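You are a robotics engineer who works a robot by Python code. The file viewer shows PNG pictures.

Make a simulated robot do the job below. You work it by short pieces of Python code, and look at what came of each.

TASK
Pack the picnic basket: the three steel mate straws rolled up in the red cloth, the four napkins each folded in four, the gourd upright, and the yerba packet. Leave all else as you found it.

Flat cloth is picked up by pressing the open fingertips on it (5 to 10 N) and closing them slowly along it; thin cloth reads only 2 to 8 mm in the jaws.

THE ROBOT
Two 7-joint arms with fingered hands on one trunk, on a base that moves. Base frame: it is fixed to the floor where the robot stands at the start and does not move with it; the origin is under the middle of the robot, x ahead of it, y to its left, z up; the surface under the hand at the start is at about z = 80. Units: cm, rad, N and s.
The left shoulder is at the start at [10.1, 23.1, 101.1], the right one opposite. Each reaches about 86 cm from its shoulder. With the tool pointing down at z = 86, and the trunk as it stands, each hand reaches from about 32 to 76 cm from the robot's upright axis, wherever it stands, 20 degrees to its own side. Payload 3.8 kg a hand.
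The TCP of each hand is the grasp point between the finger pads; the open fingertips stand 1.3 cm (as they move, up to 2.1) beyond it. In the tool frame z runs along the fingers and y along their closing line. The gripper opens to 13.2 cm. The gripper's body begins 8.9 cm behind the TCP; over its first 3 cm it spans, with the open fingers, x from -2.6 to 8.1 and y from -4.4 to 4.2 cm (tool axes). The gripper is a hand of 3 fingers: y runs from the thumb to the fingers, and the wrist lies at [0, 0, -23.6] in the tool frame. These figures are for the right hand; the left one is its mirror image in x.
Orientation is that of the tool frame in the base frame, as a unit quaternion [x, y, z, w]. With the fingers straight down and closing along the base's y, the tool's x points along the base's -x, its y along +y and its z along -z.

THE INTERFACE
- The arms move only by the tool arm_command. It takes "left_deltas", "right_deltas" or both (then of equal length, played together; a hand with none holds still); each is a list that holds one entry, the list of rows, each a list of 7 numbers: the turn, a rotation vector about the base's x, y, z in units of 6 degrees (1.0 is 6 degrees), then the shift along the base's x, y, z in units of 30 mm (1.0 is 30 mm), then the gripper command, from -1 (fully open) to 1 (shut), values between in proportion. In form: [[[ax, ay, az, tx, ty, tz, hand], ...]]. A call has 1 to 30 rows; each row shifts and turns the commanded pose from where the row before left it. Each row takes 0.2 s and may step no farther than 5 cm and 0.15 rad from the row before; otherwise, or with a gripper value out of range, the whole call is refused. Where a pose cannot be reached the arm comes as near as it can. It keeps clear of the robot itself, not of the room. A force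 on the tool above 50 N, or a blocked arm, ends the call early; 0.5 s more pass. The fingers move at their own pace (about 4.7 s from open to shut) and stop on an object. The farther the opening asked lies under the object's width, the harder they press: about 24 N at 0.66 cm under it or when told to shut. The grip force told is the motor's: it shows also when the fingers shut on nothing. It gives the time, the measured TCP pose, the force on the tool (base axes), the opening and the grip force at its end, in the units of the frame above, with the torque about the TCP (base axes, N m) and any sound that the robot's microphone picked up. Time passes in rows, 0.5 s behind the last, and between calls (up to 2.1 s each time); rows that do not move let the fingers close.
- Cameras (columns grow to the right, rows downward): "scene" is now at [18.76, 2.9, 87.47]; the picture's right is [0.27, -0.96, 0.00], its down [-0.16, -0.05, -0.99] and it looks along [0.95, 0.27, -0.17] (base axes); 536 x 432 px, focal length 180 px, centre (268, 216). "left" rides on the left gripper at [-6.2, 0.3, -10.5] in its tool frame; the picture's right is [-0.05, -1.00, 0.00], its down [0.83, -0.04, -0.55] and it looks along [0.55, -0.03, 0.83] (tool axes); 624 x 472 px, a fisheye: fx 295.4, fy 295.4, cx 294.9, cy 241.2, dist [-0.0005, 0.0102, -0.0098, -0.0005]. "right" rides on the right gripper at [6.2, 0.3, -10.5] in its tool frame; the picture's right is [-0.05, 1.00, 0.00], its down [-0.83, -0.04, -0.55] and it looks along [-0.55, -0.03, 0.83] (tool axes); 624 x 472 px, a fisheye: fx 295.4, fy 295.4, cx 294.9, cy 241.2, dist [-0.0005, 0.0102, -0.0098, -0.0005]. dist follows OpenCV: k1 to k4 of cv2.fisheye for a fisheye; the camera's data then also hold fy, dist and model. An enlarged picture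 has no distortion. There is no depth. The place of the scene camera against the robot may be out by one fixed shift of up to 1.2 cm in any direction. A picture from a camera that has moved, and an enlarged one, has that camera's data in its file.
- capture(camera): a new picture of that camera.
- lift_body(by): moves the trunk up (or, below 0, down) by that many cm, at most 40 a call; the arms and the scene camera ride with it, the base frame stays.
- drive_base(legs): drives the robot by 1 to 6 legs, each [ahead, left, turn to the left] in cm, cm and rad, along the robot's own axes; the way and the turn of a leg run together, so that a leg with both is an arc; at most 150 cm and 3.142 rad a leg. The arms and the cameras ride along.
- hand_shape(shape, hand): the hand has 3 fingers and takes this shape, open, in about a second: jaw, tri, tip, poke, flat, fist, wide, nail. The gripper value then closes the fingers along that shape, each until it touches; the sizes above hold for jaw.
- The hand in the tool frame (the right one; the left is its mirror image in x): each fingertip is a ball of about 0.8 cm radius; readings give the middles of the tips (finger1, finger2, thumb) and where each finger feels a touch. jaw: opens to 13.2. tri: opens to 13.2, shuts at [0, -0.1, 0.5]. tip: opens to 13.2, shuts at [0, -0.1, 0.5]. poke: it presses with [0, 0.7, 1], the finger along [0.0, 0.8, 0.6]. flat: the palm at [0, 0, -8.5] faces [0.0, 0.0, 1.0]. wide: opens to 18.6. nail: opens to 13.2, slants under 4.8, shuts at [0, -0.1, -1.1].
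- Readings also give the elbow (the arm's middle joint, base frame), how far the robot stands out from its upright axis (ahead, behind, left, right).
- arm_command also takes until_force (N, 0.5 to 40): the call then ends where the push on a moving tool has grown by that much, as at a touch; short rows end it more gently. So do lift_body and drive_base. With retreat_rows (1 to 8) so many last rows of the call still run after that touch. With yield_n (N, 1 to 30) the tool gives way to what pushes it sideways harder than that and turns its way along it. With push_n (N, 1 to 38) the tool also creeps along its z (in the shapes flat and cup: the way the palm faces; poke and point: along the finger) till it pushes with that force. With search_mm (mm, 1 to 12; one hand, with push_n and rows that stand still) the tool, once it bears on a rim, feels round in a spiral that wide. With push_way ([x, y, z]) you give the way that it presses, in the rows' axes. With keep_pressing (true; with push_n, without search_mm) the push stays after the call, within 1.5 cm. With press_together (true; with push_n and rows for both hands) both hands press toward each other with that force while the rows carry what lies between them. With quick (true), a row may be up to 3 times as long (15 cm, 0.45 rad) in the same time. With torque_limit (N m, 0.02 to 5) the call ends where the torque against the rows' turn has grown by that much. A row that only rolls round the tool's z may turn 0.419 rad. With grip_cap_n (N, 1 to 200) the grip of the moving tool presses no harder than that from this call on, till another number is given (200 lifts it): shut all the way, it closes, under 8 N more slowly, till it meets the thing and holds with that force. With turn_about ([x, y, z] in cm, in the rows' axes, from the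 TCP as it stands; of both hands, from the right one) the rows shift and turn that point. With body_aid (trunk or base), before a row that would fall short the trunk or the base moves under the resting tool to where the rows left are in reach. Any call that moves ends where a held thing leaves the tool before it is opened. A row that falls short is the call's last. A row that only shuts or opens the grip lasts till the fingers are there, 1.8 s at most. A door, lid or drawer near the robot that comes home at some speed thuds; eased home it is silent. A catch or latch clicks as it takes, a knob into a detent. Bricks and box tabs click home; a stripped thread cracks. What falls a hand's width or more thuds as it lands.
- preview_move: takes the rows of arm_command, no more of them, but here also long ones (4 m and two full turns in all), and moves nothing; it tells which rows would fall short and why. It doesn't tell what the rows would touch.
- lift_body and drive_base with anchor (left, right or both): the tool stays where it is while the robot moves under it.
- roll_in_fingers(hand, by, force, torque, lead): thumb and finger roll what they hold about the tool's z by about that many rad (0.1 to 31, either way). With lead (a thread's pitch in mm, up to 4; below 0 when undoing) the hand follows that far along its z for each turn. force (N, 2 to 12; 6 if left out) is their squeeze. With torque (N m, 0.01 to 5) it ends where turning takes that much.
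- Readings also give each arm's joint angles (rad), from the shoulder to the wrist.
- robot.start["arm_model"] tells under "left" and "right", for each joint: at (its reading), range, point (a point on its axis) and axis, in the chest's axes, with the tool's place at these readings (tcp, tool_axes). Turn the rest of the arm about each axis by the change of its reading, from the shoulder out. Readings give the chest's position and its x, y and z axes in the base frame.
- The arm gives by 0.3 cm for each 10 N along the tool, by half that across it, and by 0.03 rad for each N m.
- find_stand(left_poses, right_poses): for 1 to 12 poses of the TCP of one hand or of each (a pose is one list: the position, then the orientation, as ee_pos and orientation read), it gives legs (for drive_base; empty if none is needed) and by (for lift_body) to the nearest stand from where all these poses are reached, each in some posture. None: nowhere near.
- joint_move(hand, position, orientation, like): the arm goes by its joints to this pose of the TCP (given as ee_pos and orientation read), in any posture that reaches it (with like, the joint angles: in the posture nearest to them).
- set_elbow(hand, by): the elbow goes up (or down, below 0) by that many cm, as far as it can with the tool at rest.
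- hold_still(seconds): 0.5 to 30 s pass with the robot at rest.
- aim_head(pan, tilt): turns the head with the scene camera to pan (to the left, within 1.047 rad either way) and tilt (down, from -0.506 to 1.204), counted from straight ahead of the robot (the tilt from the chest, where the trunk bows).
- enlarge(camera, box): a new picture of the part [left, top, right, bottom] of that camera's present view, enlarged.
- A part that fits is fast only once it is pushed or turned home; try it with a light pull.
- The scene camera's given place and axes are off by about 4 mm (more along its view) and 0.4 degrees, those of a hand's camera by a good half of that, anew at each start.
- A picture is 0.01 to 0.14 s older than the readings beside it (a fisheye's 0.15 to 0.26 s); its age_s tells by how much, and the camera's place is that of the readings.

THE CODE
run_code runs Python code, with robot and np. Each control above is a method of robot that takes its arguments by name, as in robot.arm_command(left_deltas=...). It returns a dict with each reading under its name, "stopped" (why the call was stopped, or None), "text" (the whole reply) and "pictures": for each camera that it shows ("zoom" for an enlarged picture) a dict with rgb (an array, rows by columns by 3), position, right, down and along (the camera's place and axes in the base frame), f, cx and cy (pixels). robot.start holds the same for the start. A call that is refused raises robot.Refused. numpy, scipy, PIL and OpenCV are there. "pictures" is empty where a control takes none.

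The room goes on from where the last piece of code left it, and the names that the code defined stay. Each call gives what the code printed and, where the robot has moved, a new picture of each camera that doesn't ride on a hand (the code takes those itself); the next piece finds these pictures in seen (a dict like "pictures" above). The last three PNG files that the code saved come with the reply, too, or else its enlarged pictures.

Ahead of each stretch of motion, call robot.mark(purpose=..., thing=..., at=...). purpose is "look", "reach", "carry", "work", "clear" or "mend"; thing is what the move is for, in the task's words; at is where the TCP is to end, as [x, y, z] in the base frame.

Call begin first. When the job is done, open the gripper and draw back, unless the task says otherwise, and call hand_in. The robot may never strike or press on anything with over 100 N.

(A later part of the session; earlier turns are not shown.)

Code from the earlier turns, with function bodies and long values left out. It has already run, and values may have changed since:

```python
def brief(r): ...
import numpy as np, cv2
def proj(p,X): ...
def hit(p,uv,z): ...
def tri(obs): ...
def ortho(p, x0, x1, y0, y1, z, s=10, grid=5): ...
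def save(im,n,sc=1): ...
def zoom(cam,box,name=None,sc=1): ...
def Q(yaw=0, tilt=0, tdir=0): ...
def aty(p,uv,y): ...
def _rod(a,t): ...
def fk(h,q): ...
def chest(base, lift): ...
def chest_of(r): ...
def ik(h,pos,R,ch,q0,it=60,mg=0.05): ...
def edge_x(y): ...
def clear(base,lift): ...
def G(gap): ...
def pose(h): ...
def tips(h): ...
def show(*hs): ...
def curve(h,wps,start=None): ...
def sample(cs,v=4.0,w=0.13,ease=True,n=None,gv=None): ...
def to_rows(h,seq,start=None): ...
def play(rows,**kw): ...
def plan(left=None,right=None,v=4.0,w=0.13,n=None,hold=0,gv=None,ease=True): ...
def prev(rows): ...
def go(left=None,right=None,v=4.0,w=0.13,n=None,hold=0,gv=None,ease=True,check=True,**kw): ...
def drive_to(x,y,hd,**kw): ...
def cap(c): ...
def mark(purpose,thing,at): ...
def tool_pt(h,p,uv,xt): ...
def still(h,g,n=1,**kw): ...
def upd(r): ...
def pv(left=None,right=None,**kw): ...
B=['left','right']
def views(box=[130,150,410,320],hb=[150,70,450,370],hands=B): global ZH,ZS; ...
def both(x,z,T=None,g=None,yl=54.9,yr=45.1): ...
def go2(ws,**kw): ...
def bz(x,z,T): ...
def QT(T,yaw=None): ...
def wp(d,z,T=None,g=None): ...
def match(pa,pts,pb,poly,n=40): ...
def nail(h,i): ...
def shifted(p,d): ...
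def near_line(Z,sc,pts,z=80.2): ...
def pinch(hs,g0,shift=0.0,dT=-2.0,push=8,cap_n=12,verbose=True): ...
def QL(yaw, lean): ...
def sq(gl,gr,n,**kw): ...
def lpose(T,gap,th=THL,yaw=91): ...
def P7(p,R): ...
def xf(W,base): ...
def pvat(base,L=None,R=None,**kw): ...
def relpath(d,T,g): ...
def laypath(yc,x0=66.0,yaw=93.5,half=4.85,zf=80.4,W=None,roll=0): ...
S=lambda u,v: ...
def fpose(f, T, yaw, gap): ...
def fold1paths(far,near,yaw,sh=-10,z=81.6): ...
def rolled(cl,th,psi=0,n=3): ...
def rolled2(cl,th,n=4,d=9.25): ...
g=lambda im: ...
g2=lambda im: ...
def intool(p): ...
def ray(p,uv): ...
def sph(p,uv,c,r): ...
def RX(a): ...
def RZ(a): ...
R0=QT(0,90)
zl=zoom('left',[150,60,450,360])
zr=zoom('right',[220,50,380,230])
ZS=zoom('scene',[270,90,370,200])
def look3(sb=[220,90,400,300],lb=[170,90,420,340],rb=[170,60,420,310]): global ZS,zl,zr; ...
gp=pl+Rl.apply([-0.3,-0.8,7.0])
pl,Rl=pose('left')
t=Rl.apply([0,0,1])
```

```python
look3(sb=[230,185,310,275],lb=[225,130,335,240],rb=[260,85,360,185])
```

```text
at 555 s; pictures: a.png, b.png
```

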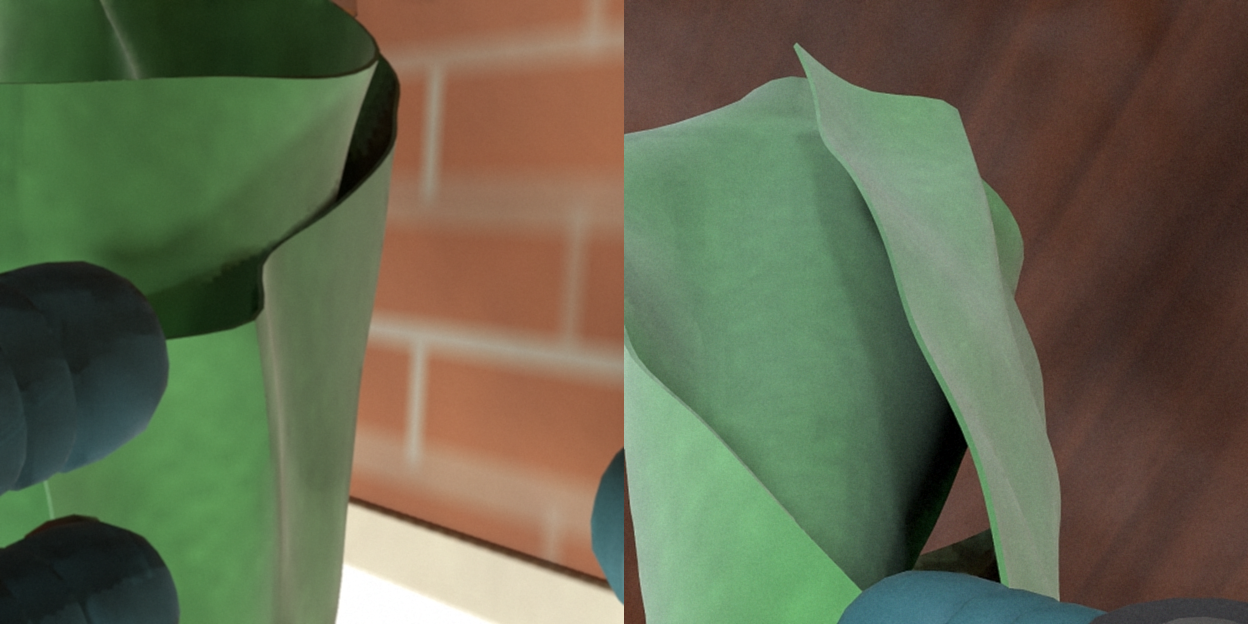

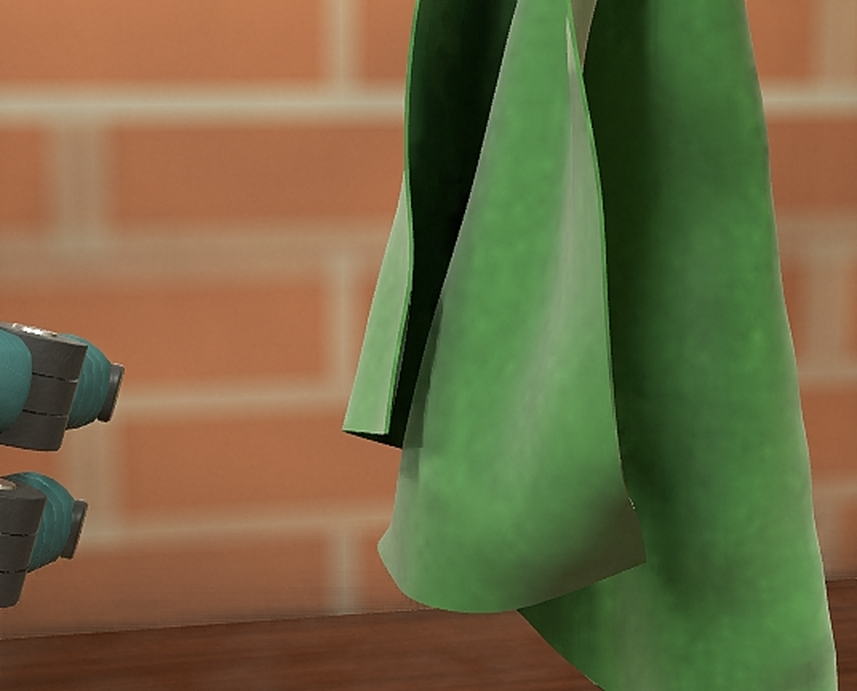

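```python
pl,Rl=pose('left'); pr,Rr=pose('right')
for nm,obs in [('crease L+S',[(zl,(258,318)),(ZS,np.array([342,431])/1.6)]),('R+S crease',[(zr,(173,44)),(ZS,np.array([342,431])/1.6)]),('R+S corner',[(zr,(173,44)),(ZS,np.array([388,433])/1.6)]),('L+R crease',[(zl,(258,318)),(zr,(173,44))]),('L+R2',[(zl,(258,318)),(zr,(335,109))]),('L+S corner',[(zl,(60,345)),(ZS,np.array([388,433])/1.6)]),('edge',[(zl,(48,490)),(ZS,np.array([398,340])/1.6)])]:
    p,e=tri(obs); print(nm,p,e,Rl.inv().apply(p-pl).round(1))
```

```text
crease L+S [ 53.61  74.49 100.77] [0.26 0.26] [1.5 1.5 7.3]
R+S crease [ 50.03  74.46 102.11] [0.27 0.27] [2.1 4.5 5. ]
R+S corner [ 50.02  74.05 102.03] [0.12 0.12] [2.1 4.7 5.3]
L+R crease [ 51.41  74.88 100.49] [1.59 1.59] [0.7 3.1 6. ]
L+R2 [ 53.08  74.8  100.48] [0.2 0.2] [1.1 1.8 6.9]
L+S corner [ 51.41  73.73 101.26] [0.36 0.36] [1.8 3.8 6.6]
edge [ 51.34  73.53 103.02] [0.37 0.37] [3.5 4.  6.1]
at 555 s; pictures: none, as the robot has not moved
```

```python
Rg=RZ(47)*RX(-72)*R0; t=Rg.apply([0,0,1]); P=np.array([51.3,74.3,103.4]); gp=P-t*0.5
L=[(gp-t*4,Rg,G(3.2)),(gp,Rg,G(3.0))]
print(pv(L,v=2))
mark('mend','green napkin',gp)
go(left=L,v=2.0,hold=1)
show('left')
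look3(sb=[220,185,310,275],lb=[215,130,375,290],rb=[230,60,390,220])
```

```text
(7, ['every row is in reach'])
t 558.1 stopped: None base [5.81, 77.14, 0.002] chest [4.5, 76.93, 117.8]
  left [ 51.    74.64 103.56] z [ 0.7  -0.65 -0.31] y [-0.68 -0.73 -0.  ] F [-1.7, -1.4, 1.0] gap 2.76 gf 0.0 jaw q [ 1.7   0.99 -1.75  2.37 -0.1  -0.93  0.28]
    tips [[49.57, 72.74, 102.3], [50.11, 72.4, 104.57], [52.92, 76.09, 103.41]] {}
  > left joints allow a turn about the tool's z of: [4.189, -4.712]
  > stops so far: 1
at 558 s; pictures: scene, a.png, b.png
```

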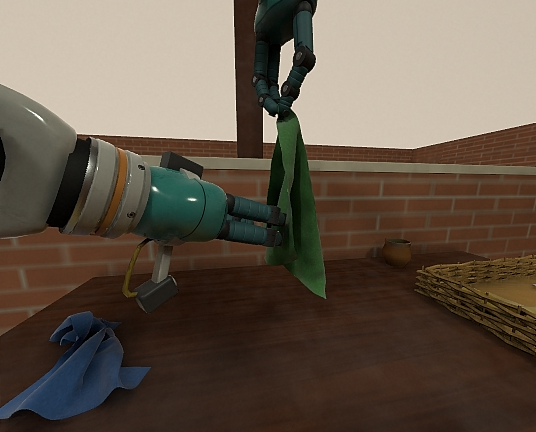

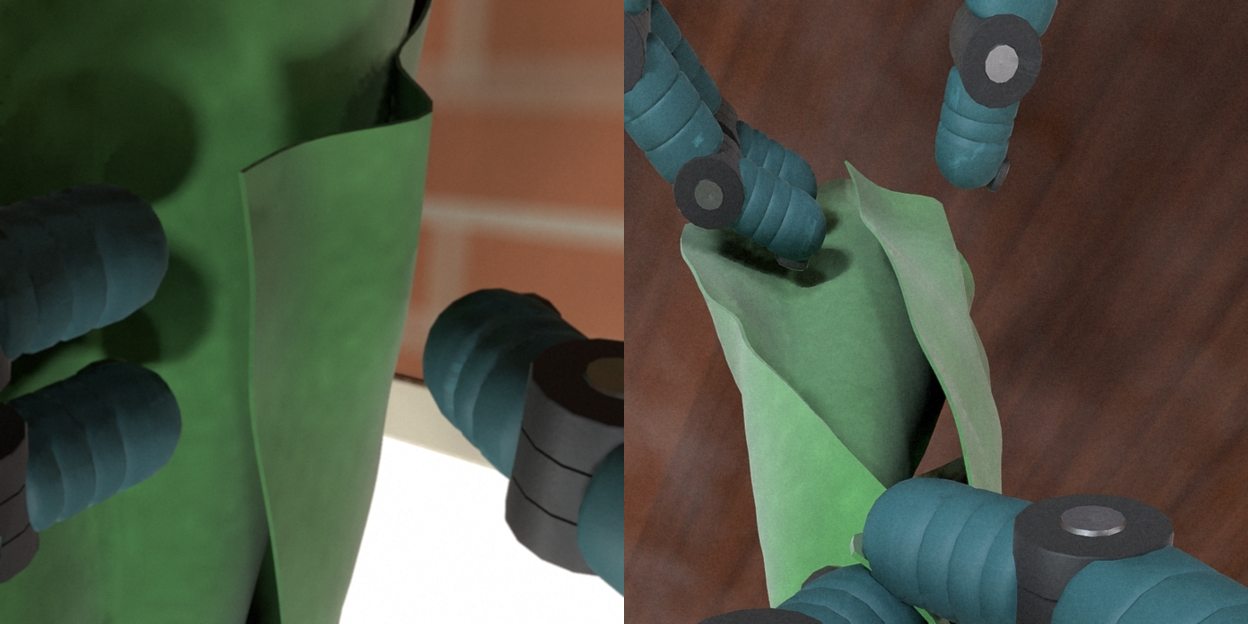

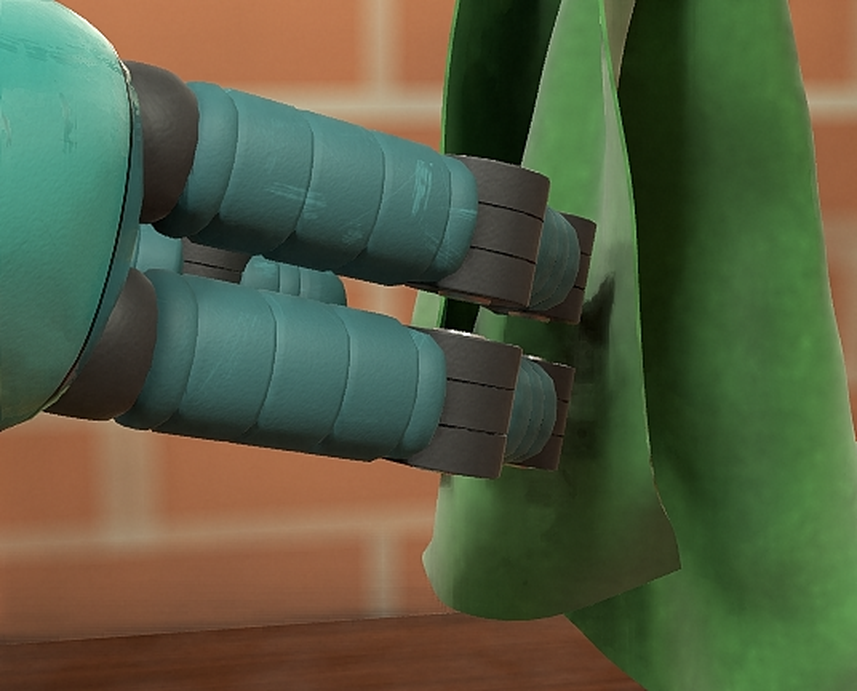

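```python
pl,Rl=pose('left'); t=Rl.apply([0,0,1])
Rg=RZ(64)*RX(-72)*R0
gp=pl+t*0.8+[0.2,0.0,0]
print(pv([(gp,Rg,G(3.0))]))
go(left=[(gp,Rg,G(3.0))],n=4,hold=1)
show('left')
look3(sb=[220,185,310,275],lb=[215,130,375,290],rb=[230,60,390,220])
```

```text
(4, ['every row is in reach'])
t 559.4 stopped: None base [5.82, 77.14, 0.002] chest [4.58, 76.91, 117.73]
  left [ 51.74  74.17 103.37] z [ 0.85 -0.42 -0.31] y [-0.44 -0.9  -0.  ] F [-1.8, -2.6, 1.2] gap 2.79 gf 0.0 jaw q [ 1.71  0.77 -1.69  2.36  0.07 -1.41  0.32]
    tips [[50.91, 71.94, 102.11], [51.53, 71.72, 104.31], [53.17, 76.11, 103.21]] {}
  > left joints allow a turn about the tool's z of: [4.538, -4.363]
  > stops so far: 1
at 560 s; pictures: scene, a.png, b.png
```

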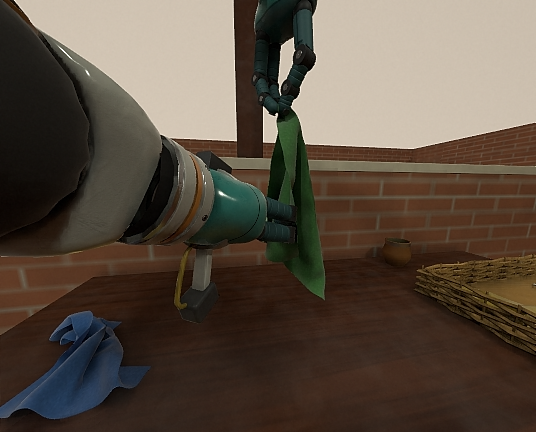

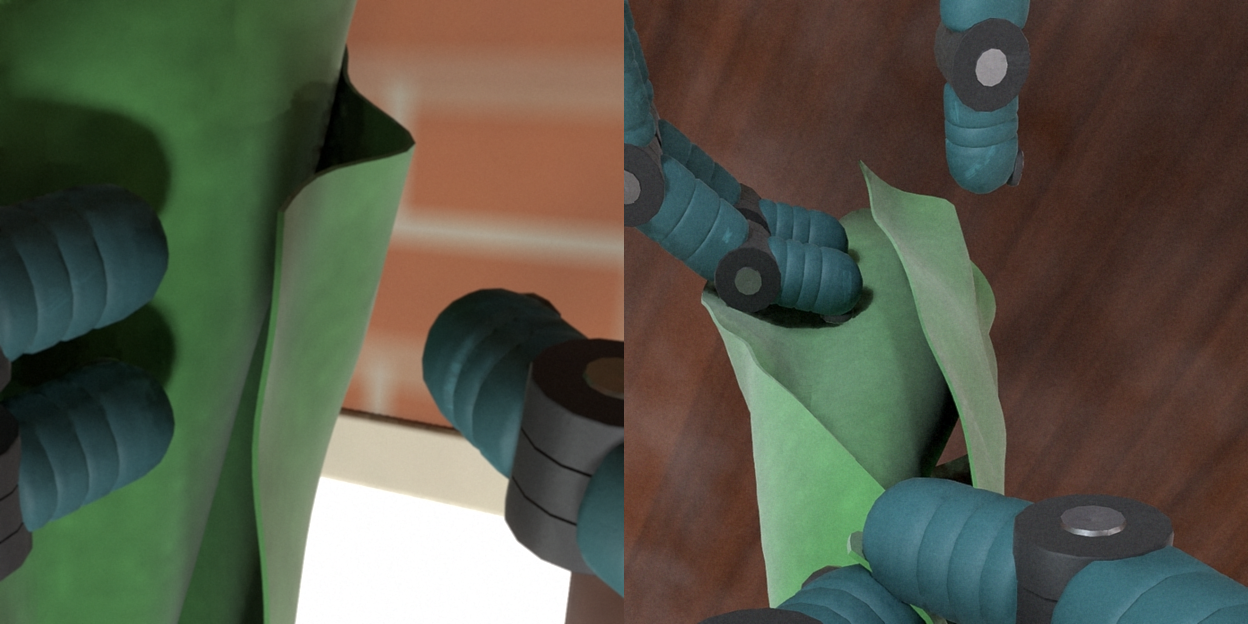

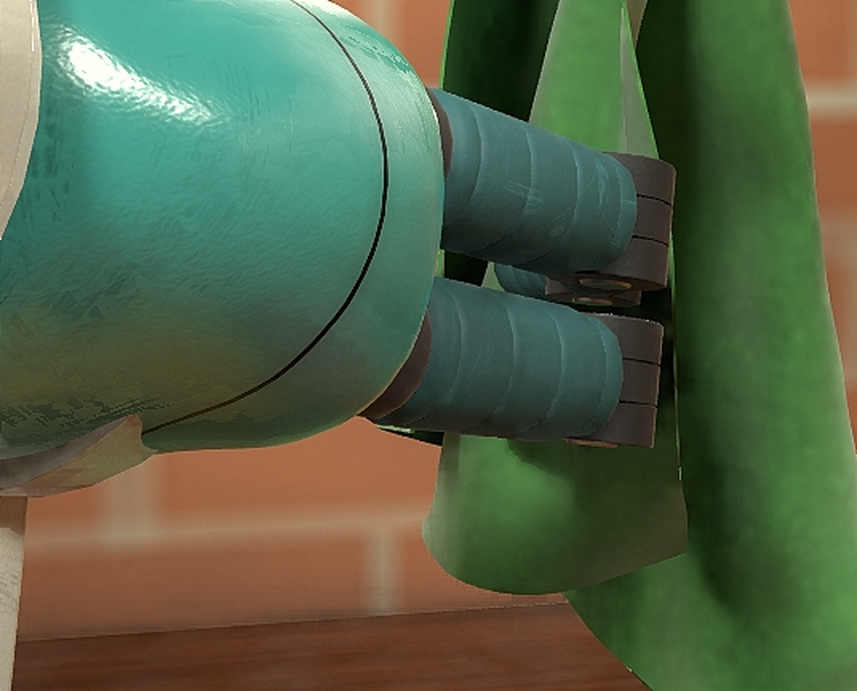

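```python
pl,Rl=pose('left'); t=Rl.apply([0,0,1]); t[2]=0
go(left=[(pl+t*0.7,Rl,G(2.6)),(pl+t*1.0,Rl,G(1.2))],n=5)
still('left',1,2,grip_cap_n=12)
show('left')
look3(sb=[220,185,310,275],lb=[215,130,375,290],rb=[230,60,390,220])
```

```text
t 562.9 stopped: None base [5.82, 77.14, 0.002] chest [4.58, 76.91, 117.73]
  left [ 52.51  73.73 103.31] z [ 0.85 -0.42 -0.31] y [-0.44 -0.9  -0.  ] F [-1.9, -2.6, 1.2] gap 0.0 gf 11.7 jaw q [ 1.71  0.76 -1.69  2.33  0.07 -1.38  0.32]
    tips [[52.49, 73.32, 101.97], [53.22, 72.83, 104.29], [53.26, 74.07, 103.18]] {}
  > left joints allow a turn about the tool's z of: [4.538, -4.363]
  > stops so far: 1
at 563 s; pictures: scene, a.png, b.png
```

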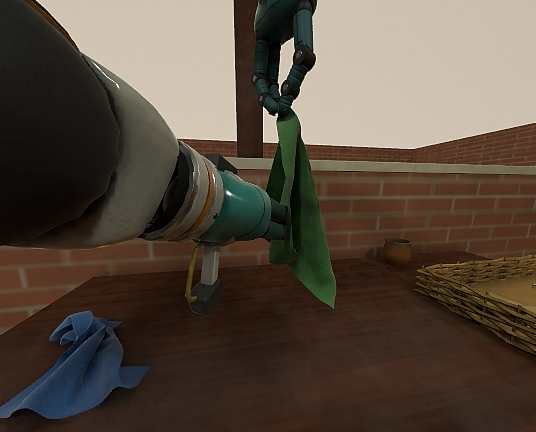

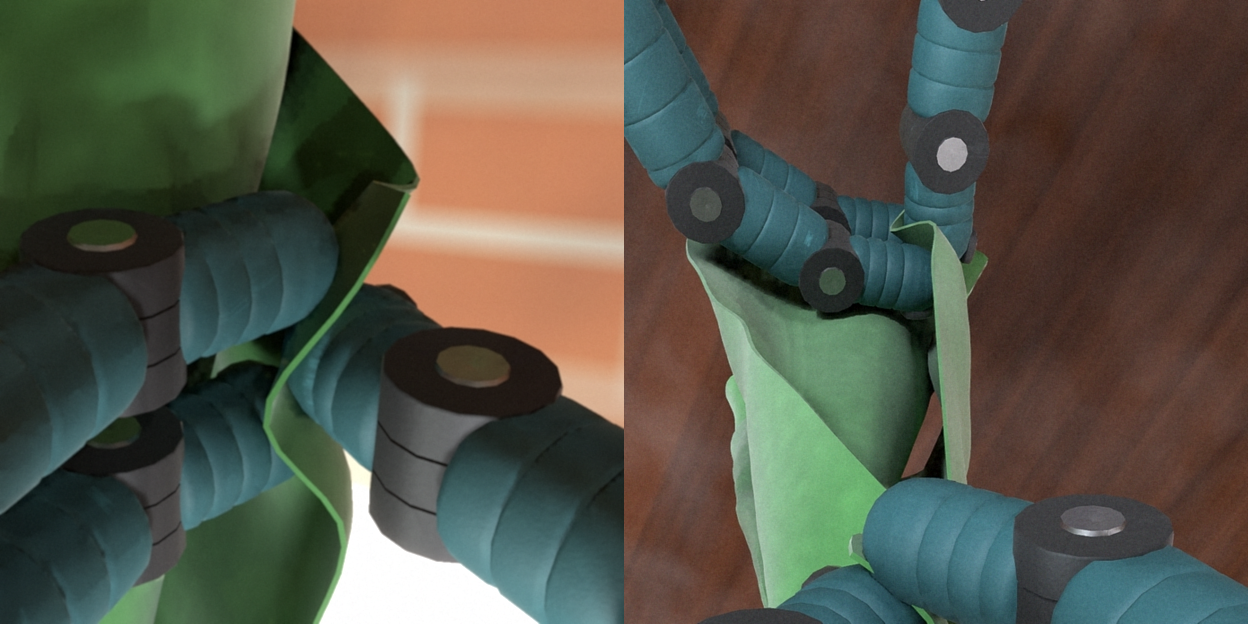

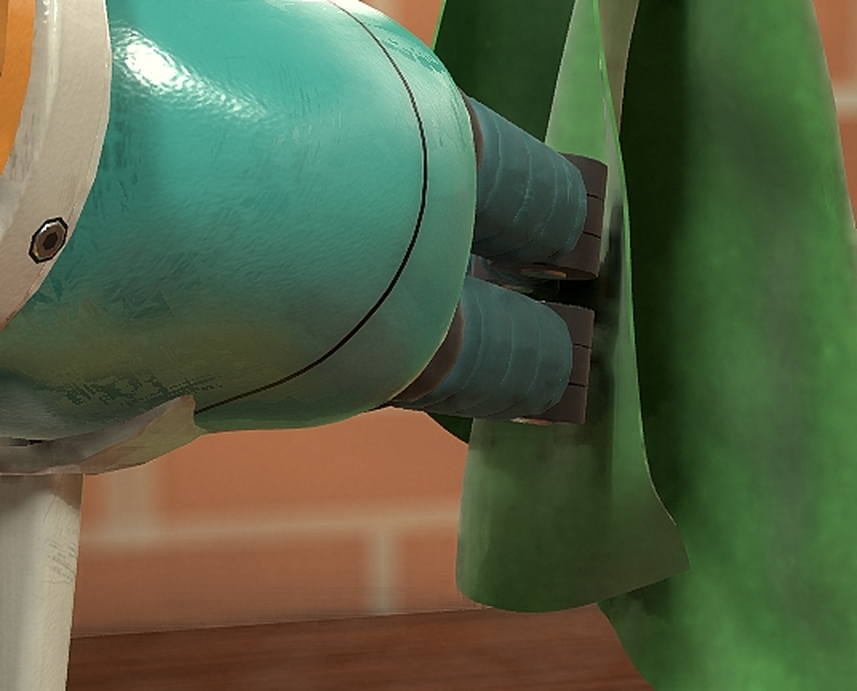

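```python
R=[((53.5,69.5,118),RZ(-97)*R0,1),((55,67.5,113.5),RZ(-48)*R0,1),((57,65.5,108),R0,1)]
L=[((53,78.8,104.5),RZ(42)*RX(-52)*R0,1),((54.7,82.8,106),RZ(20)*RX(-28)*R0,1),((57,84.3,108),R0,1)]
print(pv(L,R,w=0.15))
mark('mend','green napkin',[57,84.3,108])
go(left=L,right=R,w=0.15,hold=1)
show('left','right')
upd(robot.aim_head(pan=0,tilt=0.5))
views([160,50,400,280])
```

```text
(18, ['every row is in reach'])
t 568.7 stopped: None base [5.81, 77.14, 0.002] chest [4.53, 76.92, 117.76]
  left [ 57.01  84.33 108.02] z [ 0.   -0.01 -1.  ] y [-1. -0. -0.] F [0.0, -0.1, 0.2] gap 0.0 gf 12.1 jaw q [ 1.93  0.76 -1.39  1.35  1.86 -1.62 -2.13]
    tips [[56.95, 85.44, 107.62], [56.53, 83.06, 107.35], [57.55, 84.23, 107.57]] {}
  right [ 57.    65.51 108.06] z [-0.  0. -1.] y [-1.  0.  0.] F [0.1, 0.2, 0.0] gap 0.0 gf 12.3 jaw q [ 1.89  0.84 -1.35  1.41  1.84 -1.65 -2.17]
    tips [[56.85, 64.31, 107.68], [56.17, 66.7, 107.45], [57.12, 65.51, 107.58]] {}
  > left joints allow a turn about the tool's z of: [0.873, -5.585]
  > right joints allow a turn about the tool's z of: [5.585, -0.873]
  > stops so far: 1
at 570 s; pictures: scene, a.png, b.png
```

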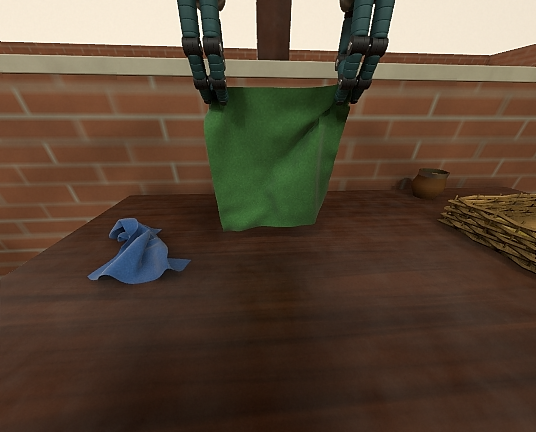

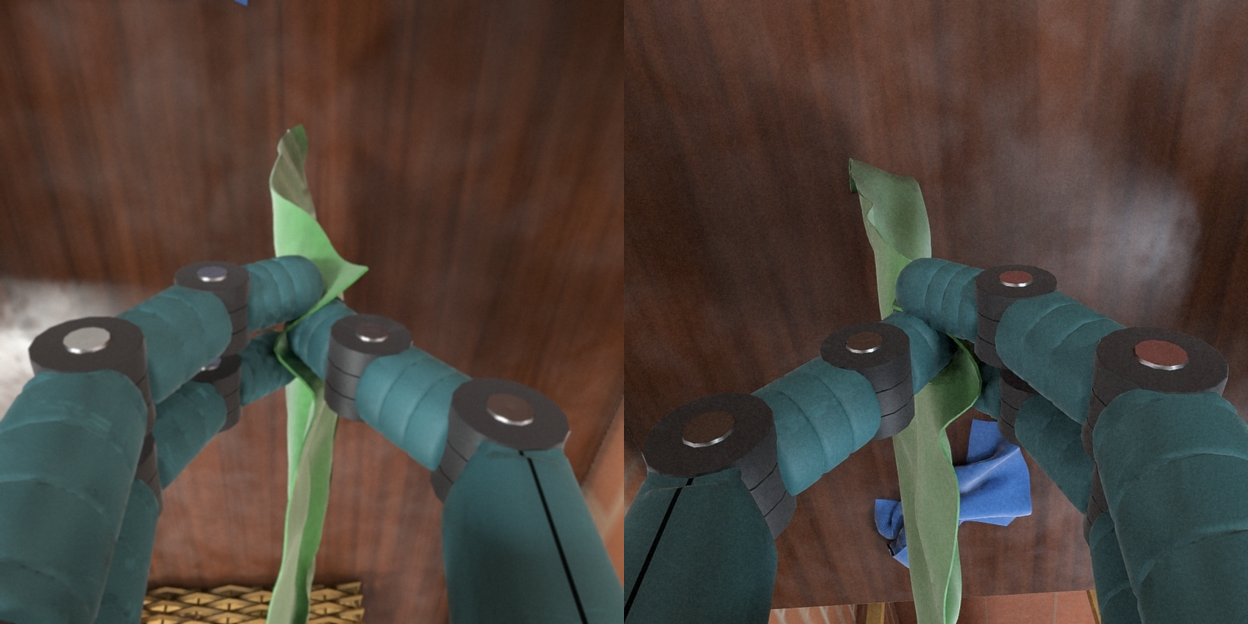

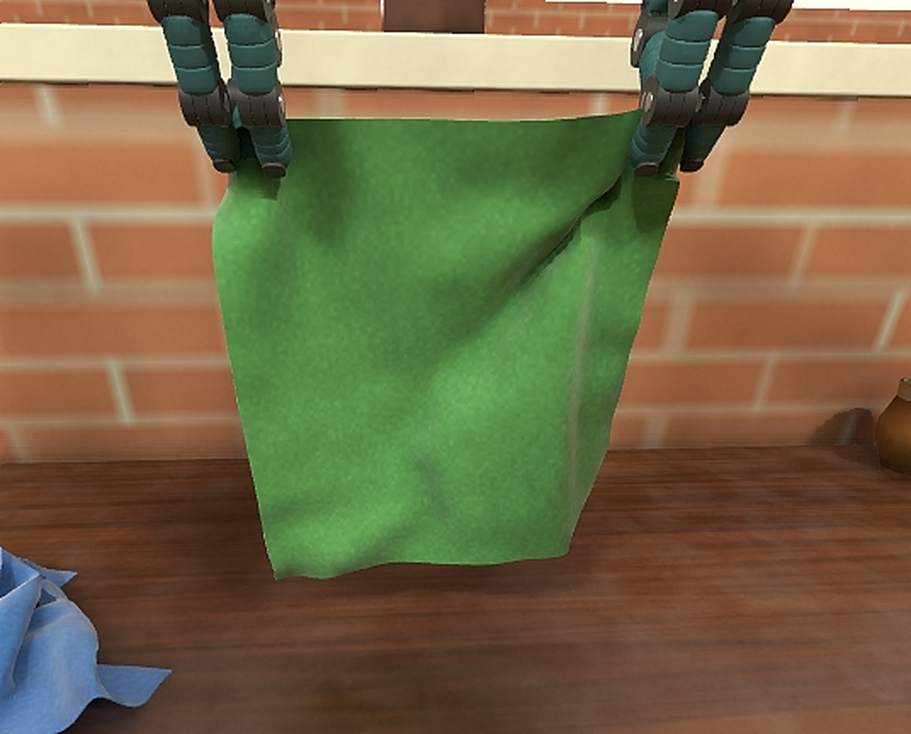

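```python
print(tri([(ZS,np.array([276,578])/1.7),(ZH['left'],(300,126))]))
W=[(59.5,104.5,0,0),(59.6,102.0,0,0.1),(57,98.8,2,0.2),(53,95,5,0.3),(48,90.3,9,0.4),(43,85.6,13,0.4),(39.4,82.3,15,0.4)]
yc=75.2
L=[((x,yc+9.4+s,z),QT(T,90),1) for x,z,T,s in W]
R=[((x,yc-9.4-s,z),QT(T,90),1) for x,z,T,s in W]
print(pv(L,R,v=2.2))
```

```text
(array([57.11, 85.85, 85.26]), array([0.05, 0.05]))
(18, ['every row is in reach'])
at 570 s; pictures: scene
```

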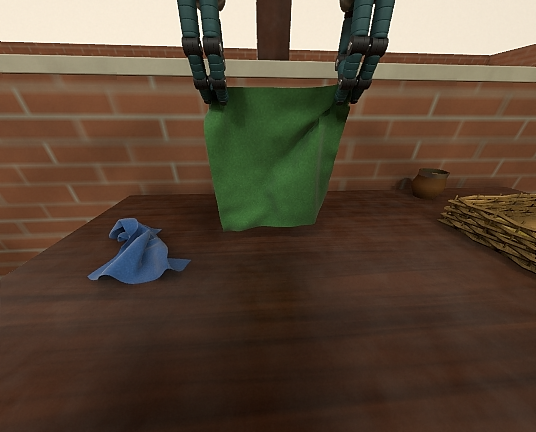

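```python
W=[(61.3,105,3,0),(61.6,102.2,3,0.1),(58.6,98.8,4,0.2),(54.2,95,6,0.3),(48.8,90.3,9,0.4),(43.3,85.6,13,0.4),(39.5,82.3,15,0.4)]
L=[((x,yc+9.4+s,z),QT(T,90),1) for x,z,T,s in W]
R=[((x,yc-9.4-s,z),QT(T,90),1) for x,z,T,s in W]
r_=pv(L,R,v=2.2); print(r_)
assert r_[1]==['every row is in reach']
mark('work','green napkin',L[-1][0])
go(left=L,right=R,v=2.2)
show('left','right')
views([110,140,430,380])
```

```text
(19, ['every row is in reach'])
t 574.1 stopped: None base [5.82, 77.14, 0.002] chest [4.55, 76.91, 117.75]
  left [39.51 84.91 82.29] z [ 0.26  0.01 -0.97] y [-0.97 -0.   -0.26] F [-0.9, -1.9, 0.2] gap 0.0 gf 11.9 jaw q [ 1.54  0.75 -1.71  2.24  0.96 -1.31 -1.19]
    tips [[39.55, 86.04, 81.82], [39.22, 83.65, 81.5], [40.15, 84.81, 81.99]] {}
  right [39.51 65.5  82.34] z [ 0.26  0.   -0.97] y [-0.97  0.   -0.26] F [0.3, 0.5, 0.2] gap 0.0 gf 11.9 jaw q [ 1.47  0.88 -1.68  2.3   0.92 -1.31 -1.26]
    tips [[39.47, 64.31, 81.81], [38.87, 66.69, 81.53], [39.75, 65.5, 81.91]] {}
  > left joints allow a turn about the tool's z of: [2.793, -4.887]
  > right joints allow a turn about the tool's z of: [4.887, -2.618]
  > stops so far: 1
at 574 s; pictures: scene, a.png, b.png
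```

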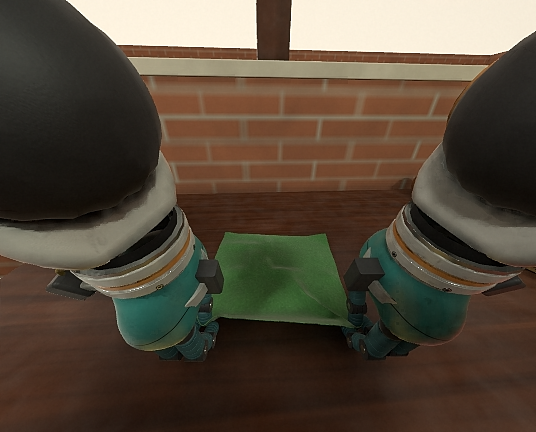

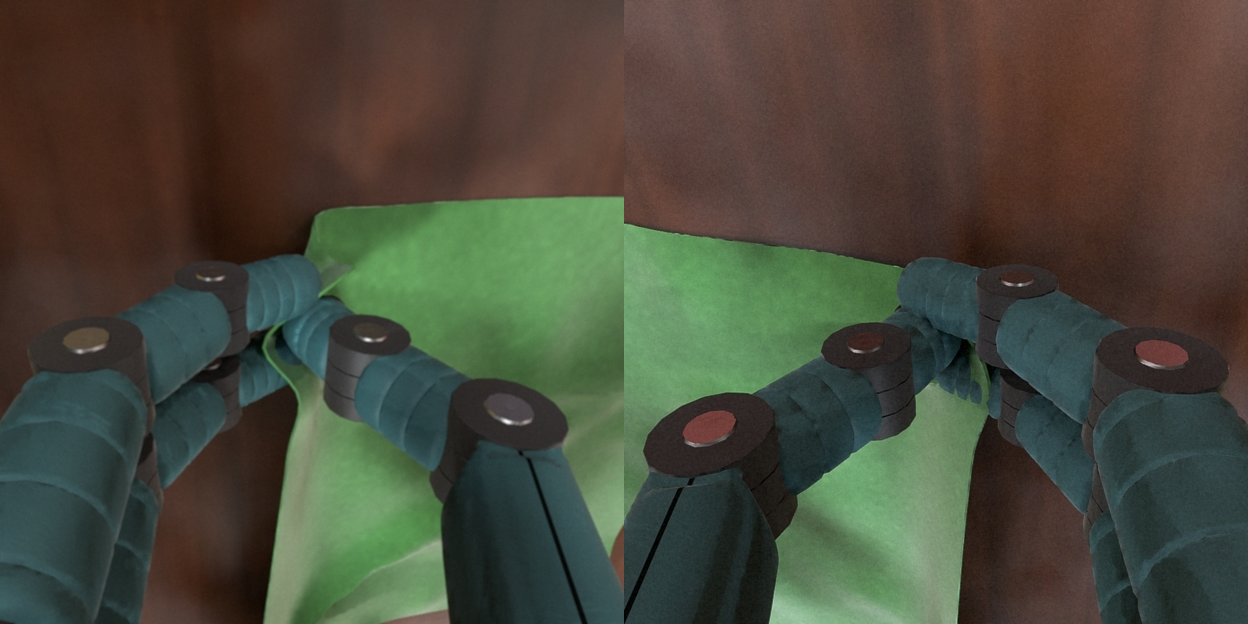

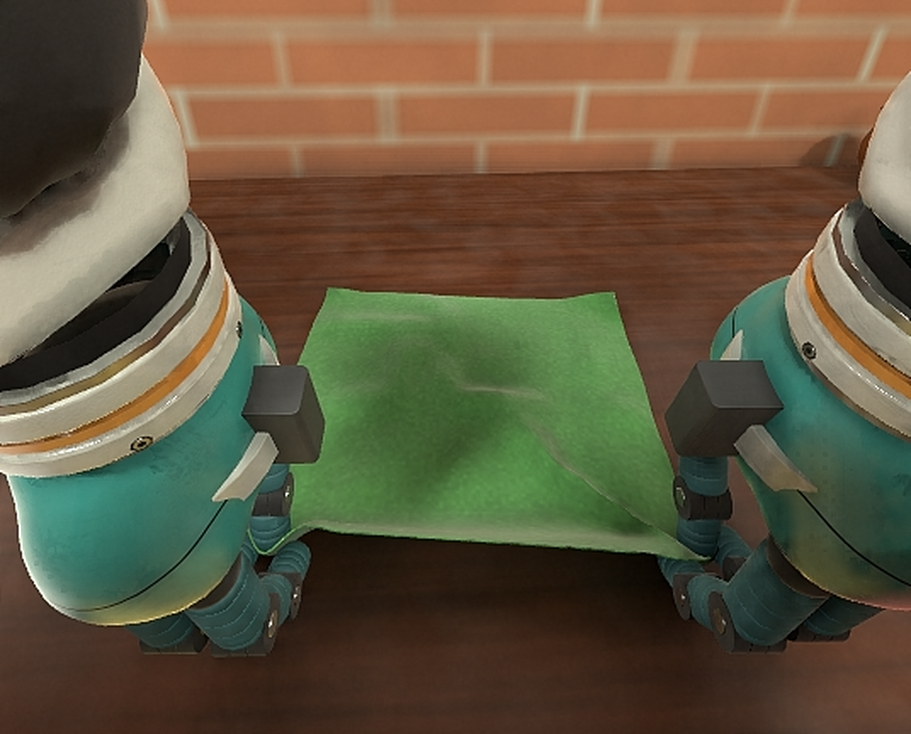

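```python
pl,Rl=pose('left'); pr,Rr=pose('right')
relL=[(pl+[-0.5,0.3,0],QT(13,90),G(1.5)),(pl+[-1.3,1.5,0.2],QT(8,90),G(3.7))]
relR=[(pr+[-0.5,-0.3,0],QT(13,90),G(1.5)),(pr+[-1.3,-1.5,0.2],QT(8,90),G(3.7))]
FP=fold1paths((60.0,75.0),(40.0,75.0),0,sh=-7)
def flip(W): return [(p,R_*RZ(180),g_) for p,R_,g_ in W]
Ra=[(pr+[-1,-1.5,4],QT(3,84),G(3.7)),((39.5,67,87.5),QT(0,45),G(3.7)),((40,75,86.6),QT(-0.2,0),G(3.7))]
La=[(pl+[-0.5,1.5,4],QT(3,84),G(3.7)),((51,84,87.5),QT(0,45),G(3.7)),((60,75,86.6),QT(-1.2,0),G(3.7))]
Lb=[(pl+[-0.5,1.5,4],QT(3,96),G(3.7)),((51,85,87.5),QT(0,135),G(3.7)),((60,75,86.6),QT(-1.2,180),G(3.7))]
allR=relR+Ra+FP['right'][0][1:]+FP['right'][1]+FP['right'][2]
print('yaw0',pv(relL+La,relR+Ra,w=0.15))
print('yaw180',pv(relL+Lb,relR+Ra,w=0.15))
print('yaw0 all',pv(relL+La+FP['left'][0][1:]+FP['left'][1]+FP['left'][2],allR,w=0.4,v=12))
print('yaw180 all',pv(relL+Lb+flip(FP['left'][0][1:]+FP['left'][1]+FP['left'][2]),allR,w=0.4,v=12))
```

```text
yaw0 (13, ['left hand would fall short: row 9, 10, 11, 12, 13 (row 9: joint 7 at its end (1 is at the shoulder); short by 0.3 cm and 0.017 rad; another posture of the arm reaches the last pose; with body_aid the robot looks for a place from which the rows are in reach)'])
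yaw180 (13, ['every row is in reach'])
yaw0 all (9, ['left hand would fall short: row 4, 5, 6, 7, 8, 9 (row 4: joint 7 at its end (1 is at the shoulder); short by 2.3 cm and 0.122 rad; another posture of the arm reaches the last pose; with body_aid the robot looks for a place from which the rows are in reach)'])
yaw180 all (9, ['every row is in reach'])
at 574 s; pictures: scene
```

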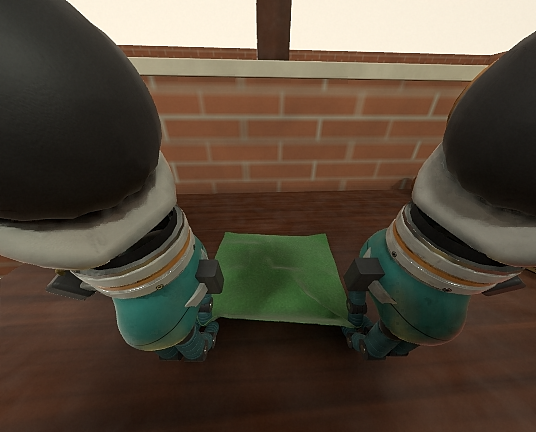

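```python
mark('clear','green napkin',relL[-1][0])
go(left=relL,right=relR,n=7)
mark('reach','green napkin',[60,75,86.6])
go(left=Lb,right=Ra,w=0.15,hold=1)
show('left','right')
pL=cap('left'); pR=cap('right'); ZS=zoom('scene',[110,140,430,380],'b.png',1.7)
a=ortho(pL,32,68,56,96,79.9,s=15); b=ortho(pR,32,68,56,96,79.9,s=15)
save(np.hstack([a,b]),'a.png',1.0)
```

```text
t 578.9 stopped: None base [5.81, 77.14, 0.002] chest [4.55, 76.91, 117.74]
  left [59.99 75.08 86.65] z [-0.   -0.03 -1.  ] y [ 0.   -1.    0.03] F [0.4, -0.4, 0.5] gap 3.63 gf 0.0 jaw q [ 1.66  0.34 -1.49  0.98  1.66 -1.33 -0.61]
    tips [[58.8, 72.42, 86.3], [61.15, 72.5, 86.22], [59.88, 77.8, 86.25]] {}
  right [40.06 75.   86.62] z [ 0.  0. -1.] y [0.01 1.   0.  ] F [-0.1, 0.1, 0.2] gap 3.6 gf 0.0 jaw q [ 1.55  0.64 -1.45  1.98  1.41 -1.39  0.11]
    tips [[38.82, 77.58, 86.04], [41.31, 77.55, 86.09], [40.05, 72.22, 86.21]] {}
  > left joints allow a turn about the tool's z of: [2.269, -3.665]
  > right joints allow a turn about the tool's z of: [3.142, -3.142]
  > stops so far: 1
at 579 s; pictures: scene, b.png, a.png
```

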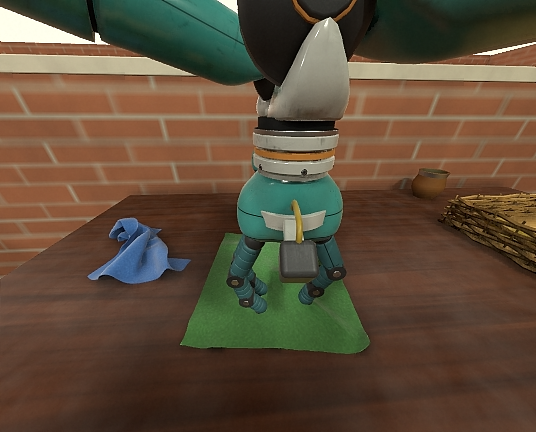

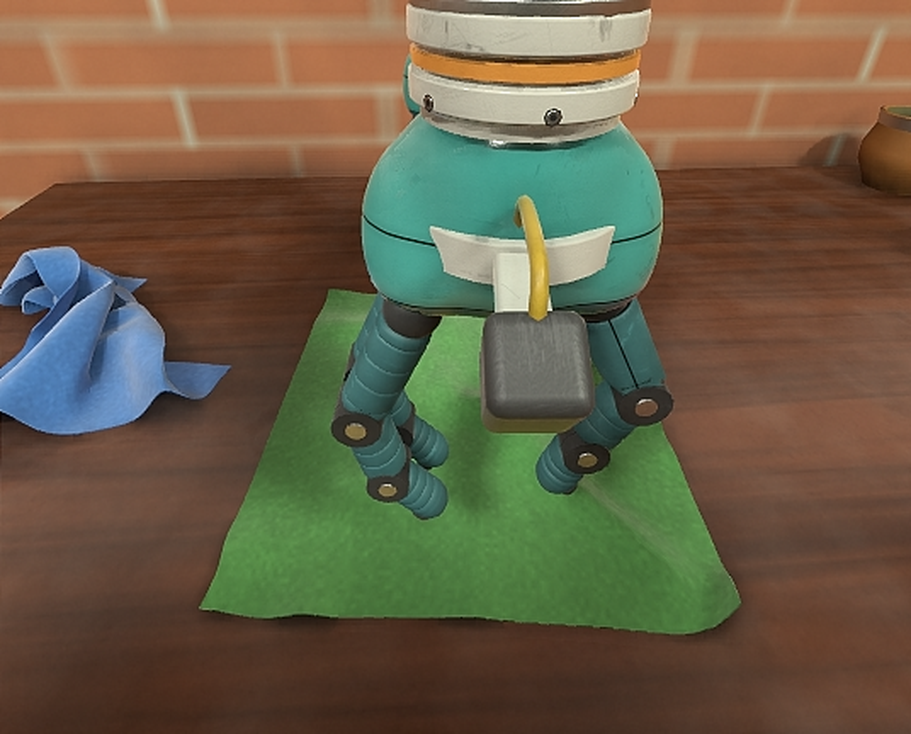

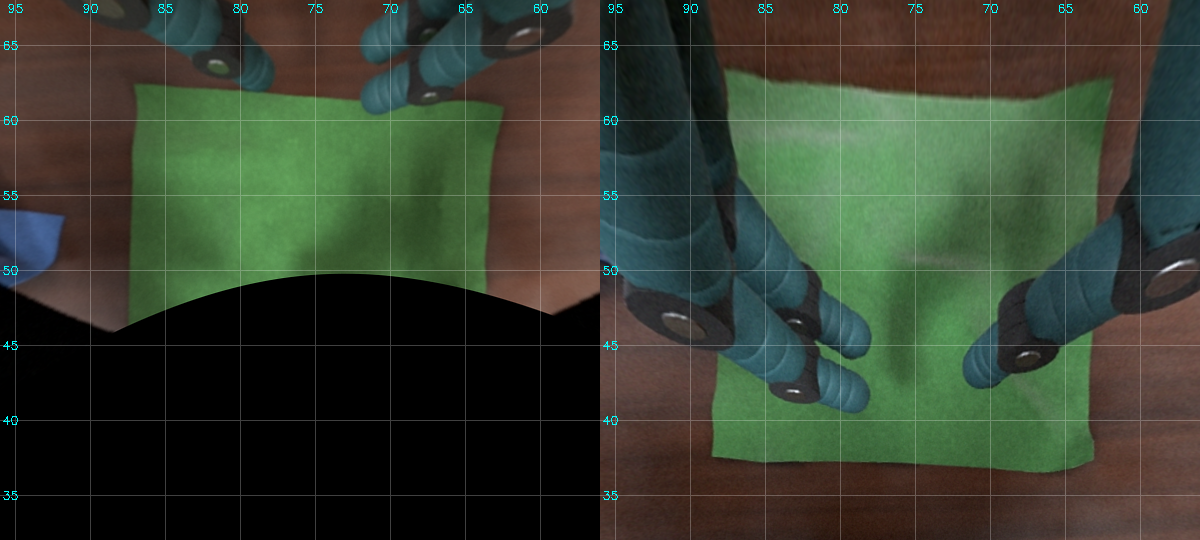

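```python
yaw=-2.4
FP=fold1paths((59.5,75.1),(39.25,76.0),yaw,sh=-7)
mark('reach','green napkin',[59.5,75.1,81.6])
go(left=[((59.5,75.1,81.6),QT(-1.2,180+yaw),G(3.7))],right=[FP['right'][0][1]],v=2.5)
mark('work','green napkin',[59.5,75.1,80.9])
pinch(B,3.7,shift=0,dT=-3,push=9)
show('left','right')
views([110,140,430,380])
```

```text
press {'left': (13.1, 0.95, 3.78), 'right': (11.7, 0.19, 3.75)}
press {'left': (7.7, -0.6, 3.75), 'right': (8.0, -0.19, 3.75)}
press {'left': (8.6, 0.12, 3.66), 'right': (7.3, -0.15, 3.75)}
t 584.8 stopped: None base [5.81, 77.14, 0.002] chest [4.47, 76.92, 117.76]
  left [59.51 74.97 80.79] z [ 0.   -0.07 -1.  ] y [-0.04 -1.    0.07] F [-0.2, -0.5, 10.5] gap 1.05 gf 11.8 jaw q [ 1.55  0.31 -1.49  0.94  1.6  -1.23 -0.67]
    tips [[58.28, 74.19, 80.52], [60.71, 74.26, 80.69], [59.55, 75.61, 80.8]] {'left_touch': [None, None, [-0.33, -0.7, 1.14]]}
  right [39.23 76.07 81.02] z [ 0.01  0.06 -1.  ] y [0.04 1.   0.06] F [0.4, -0.3, 7.5] gap 1.05 gf 11.6 jaw q [ 1.44  0.59 -1.51  1.94  1.26 -1.3   0.16]
    tips [[38.04, 76.89, 80.75], [40.49, 77.03, 80.81], [39.18, 75.32, 80.84]] {'right_touch': [None, None, [0.48, -0.87, 1.13]]}
  > left joints allow a turn about the tool's z of: [2.269, -3.665]
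  > right joints allow a turn about the tool's z of: [3.316, -3.142]
  > stops so far: 1
at 585 s; pictures: scene, a.png, b.png
```

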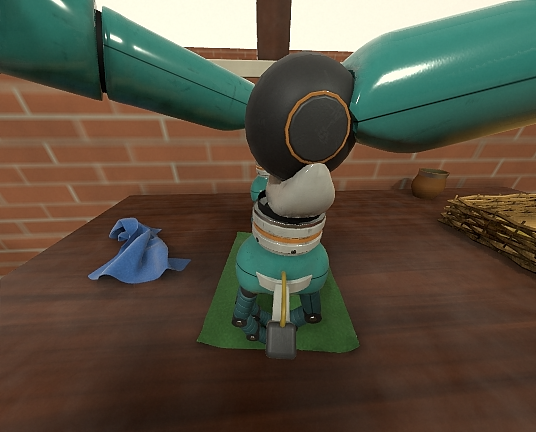

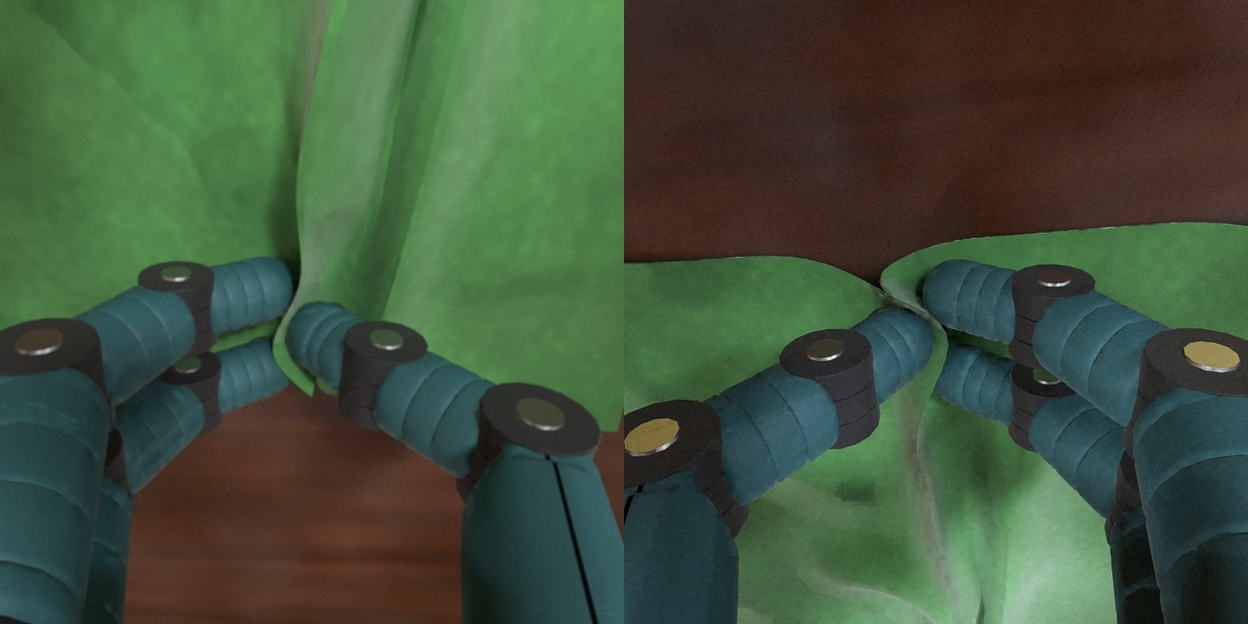

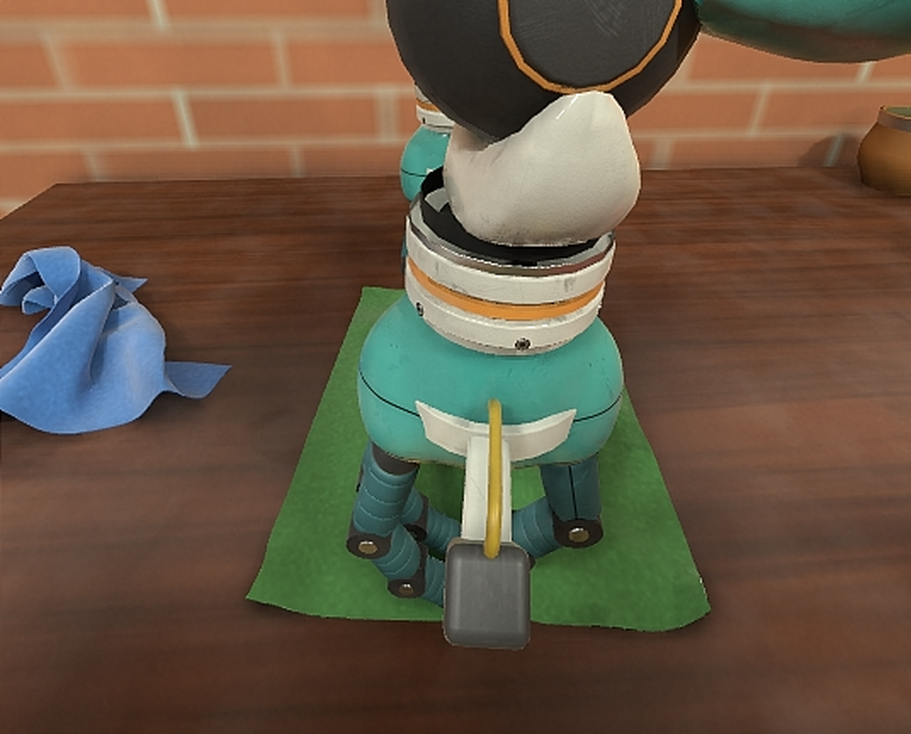

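```python
Ll=flip(FP['left'][1]); Ll[0]=(Ll[0][0],QT(-2,180+yaw),1)
mark('work','green napkin',FP['left'][1][-1][0])
go(left=Ll,right=FP['right'][1],v=2.2)
show('left','right')
views([200,140,420,350])
```

```text
t 587.4 stopped: None base [5.82, 77.14, 0.002] chest [4.55, 76.92, 117.78]
  left [59.14 68.16 93.27] z [-0.01  0.01 -1.  ] y [-0.04 -1.   -0.01] F [0.0, -0.4, 0.3] gap 0.43 gf 11.9 jaw q [ 1.8   0.13 -1.43  0.73  1.7  -1.49 -0.66]
    tips [[57.89, 67.46, 92.77], [60.3, 67.46, 92.88], [59.1, 68.83, 93.11]] {}
  right [39.   68.91 93.32] z [-0. -0. -1.] y [ 0.04  1.   -0.  ] F [0.0, 0.0, 0.1] gap 0.28 gf 12.1 jaw q [ 1.6   0.87 -1.35  2.17  1.55 -1.46  0.11]
    tips [[37.92, 69.65, 92.93], [40.14, 69.49, 92.86], [38.93, 68.26, 93.1]] {}
  > left joints allow a turn about the tool's z of: [2.269, -3.665]
  > right joints allow a turn about the tool's z of: [2.793, -2.967]
  > stops so far: 1
at 588 s; pictures: scene, a.png, b.png
```

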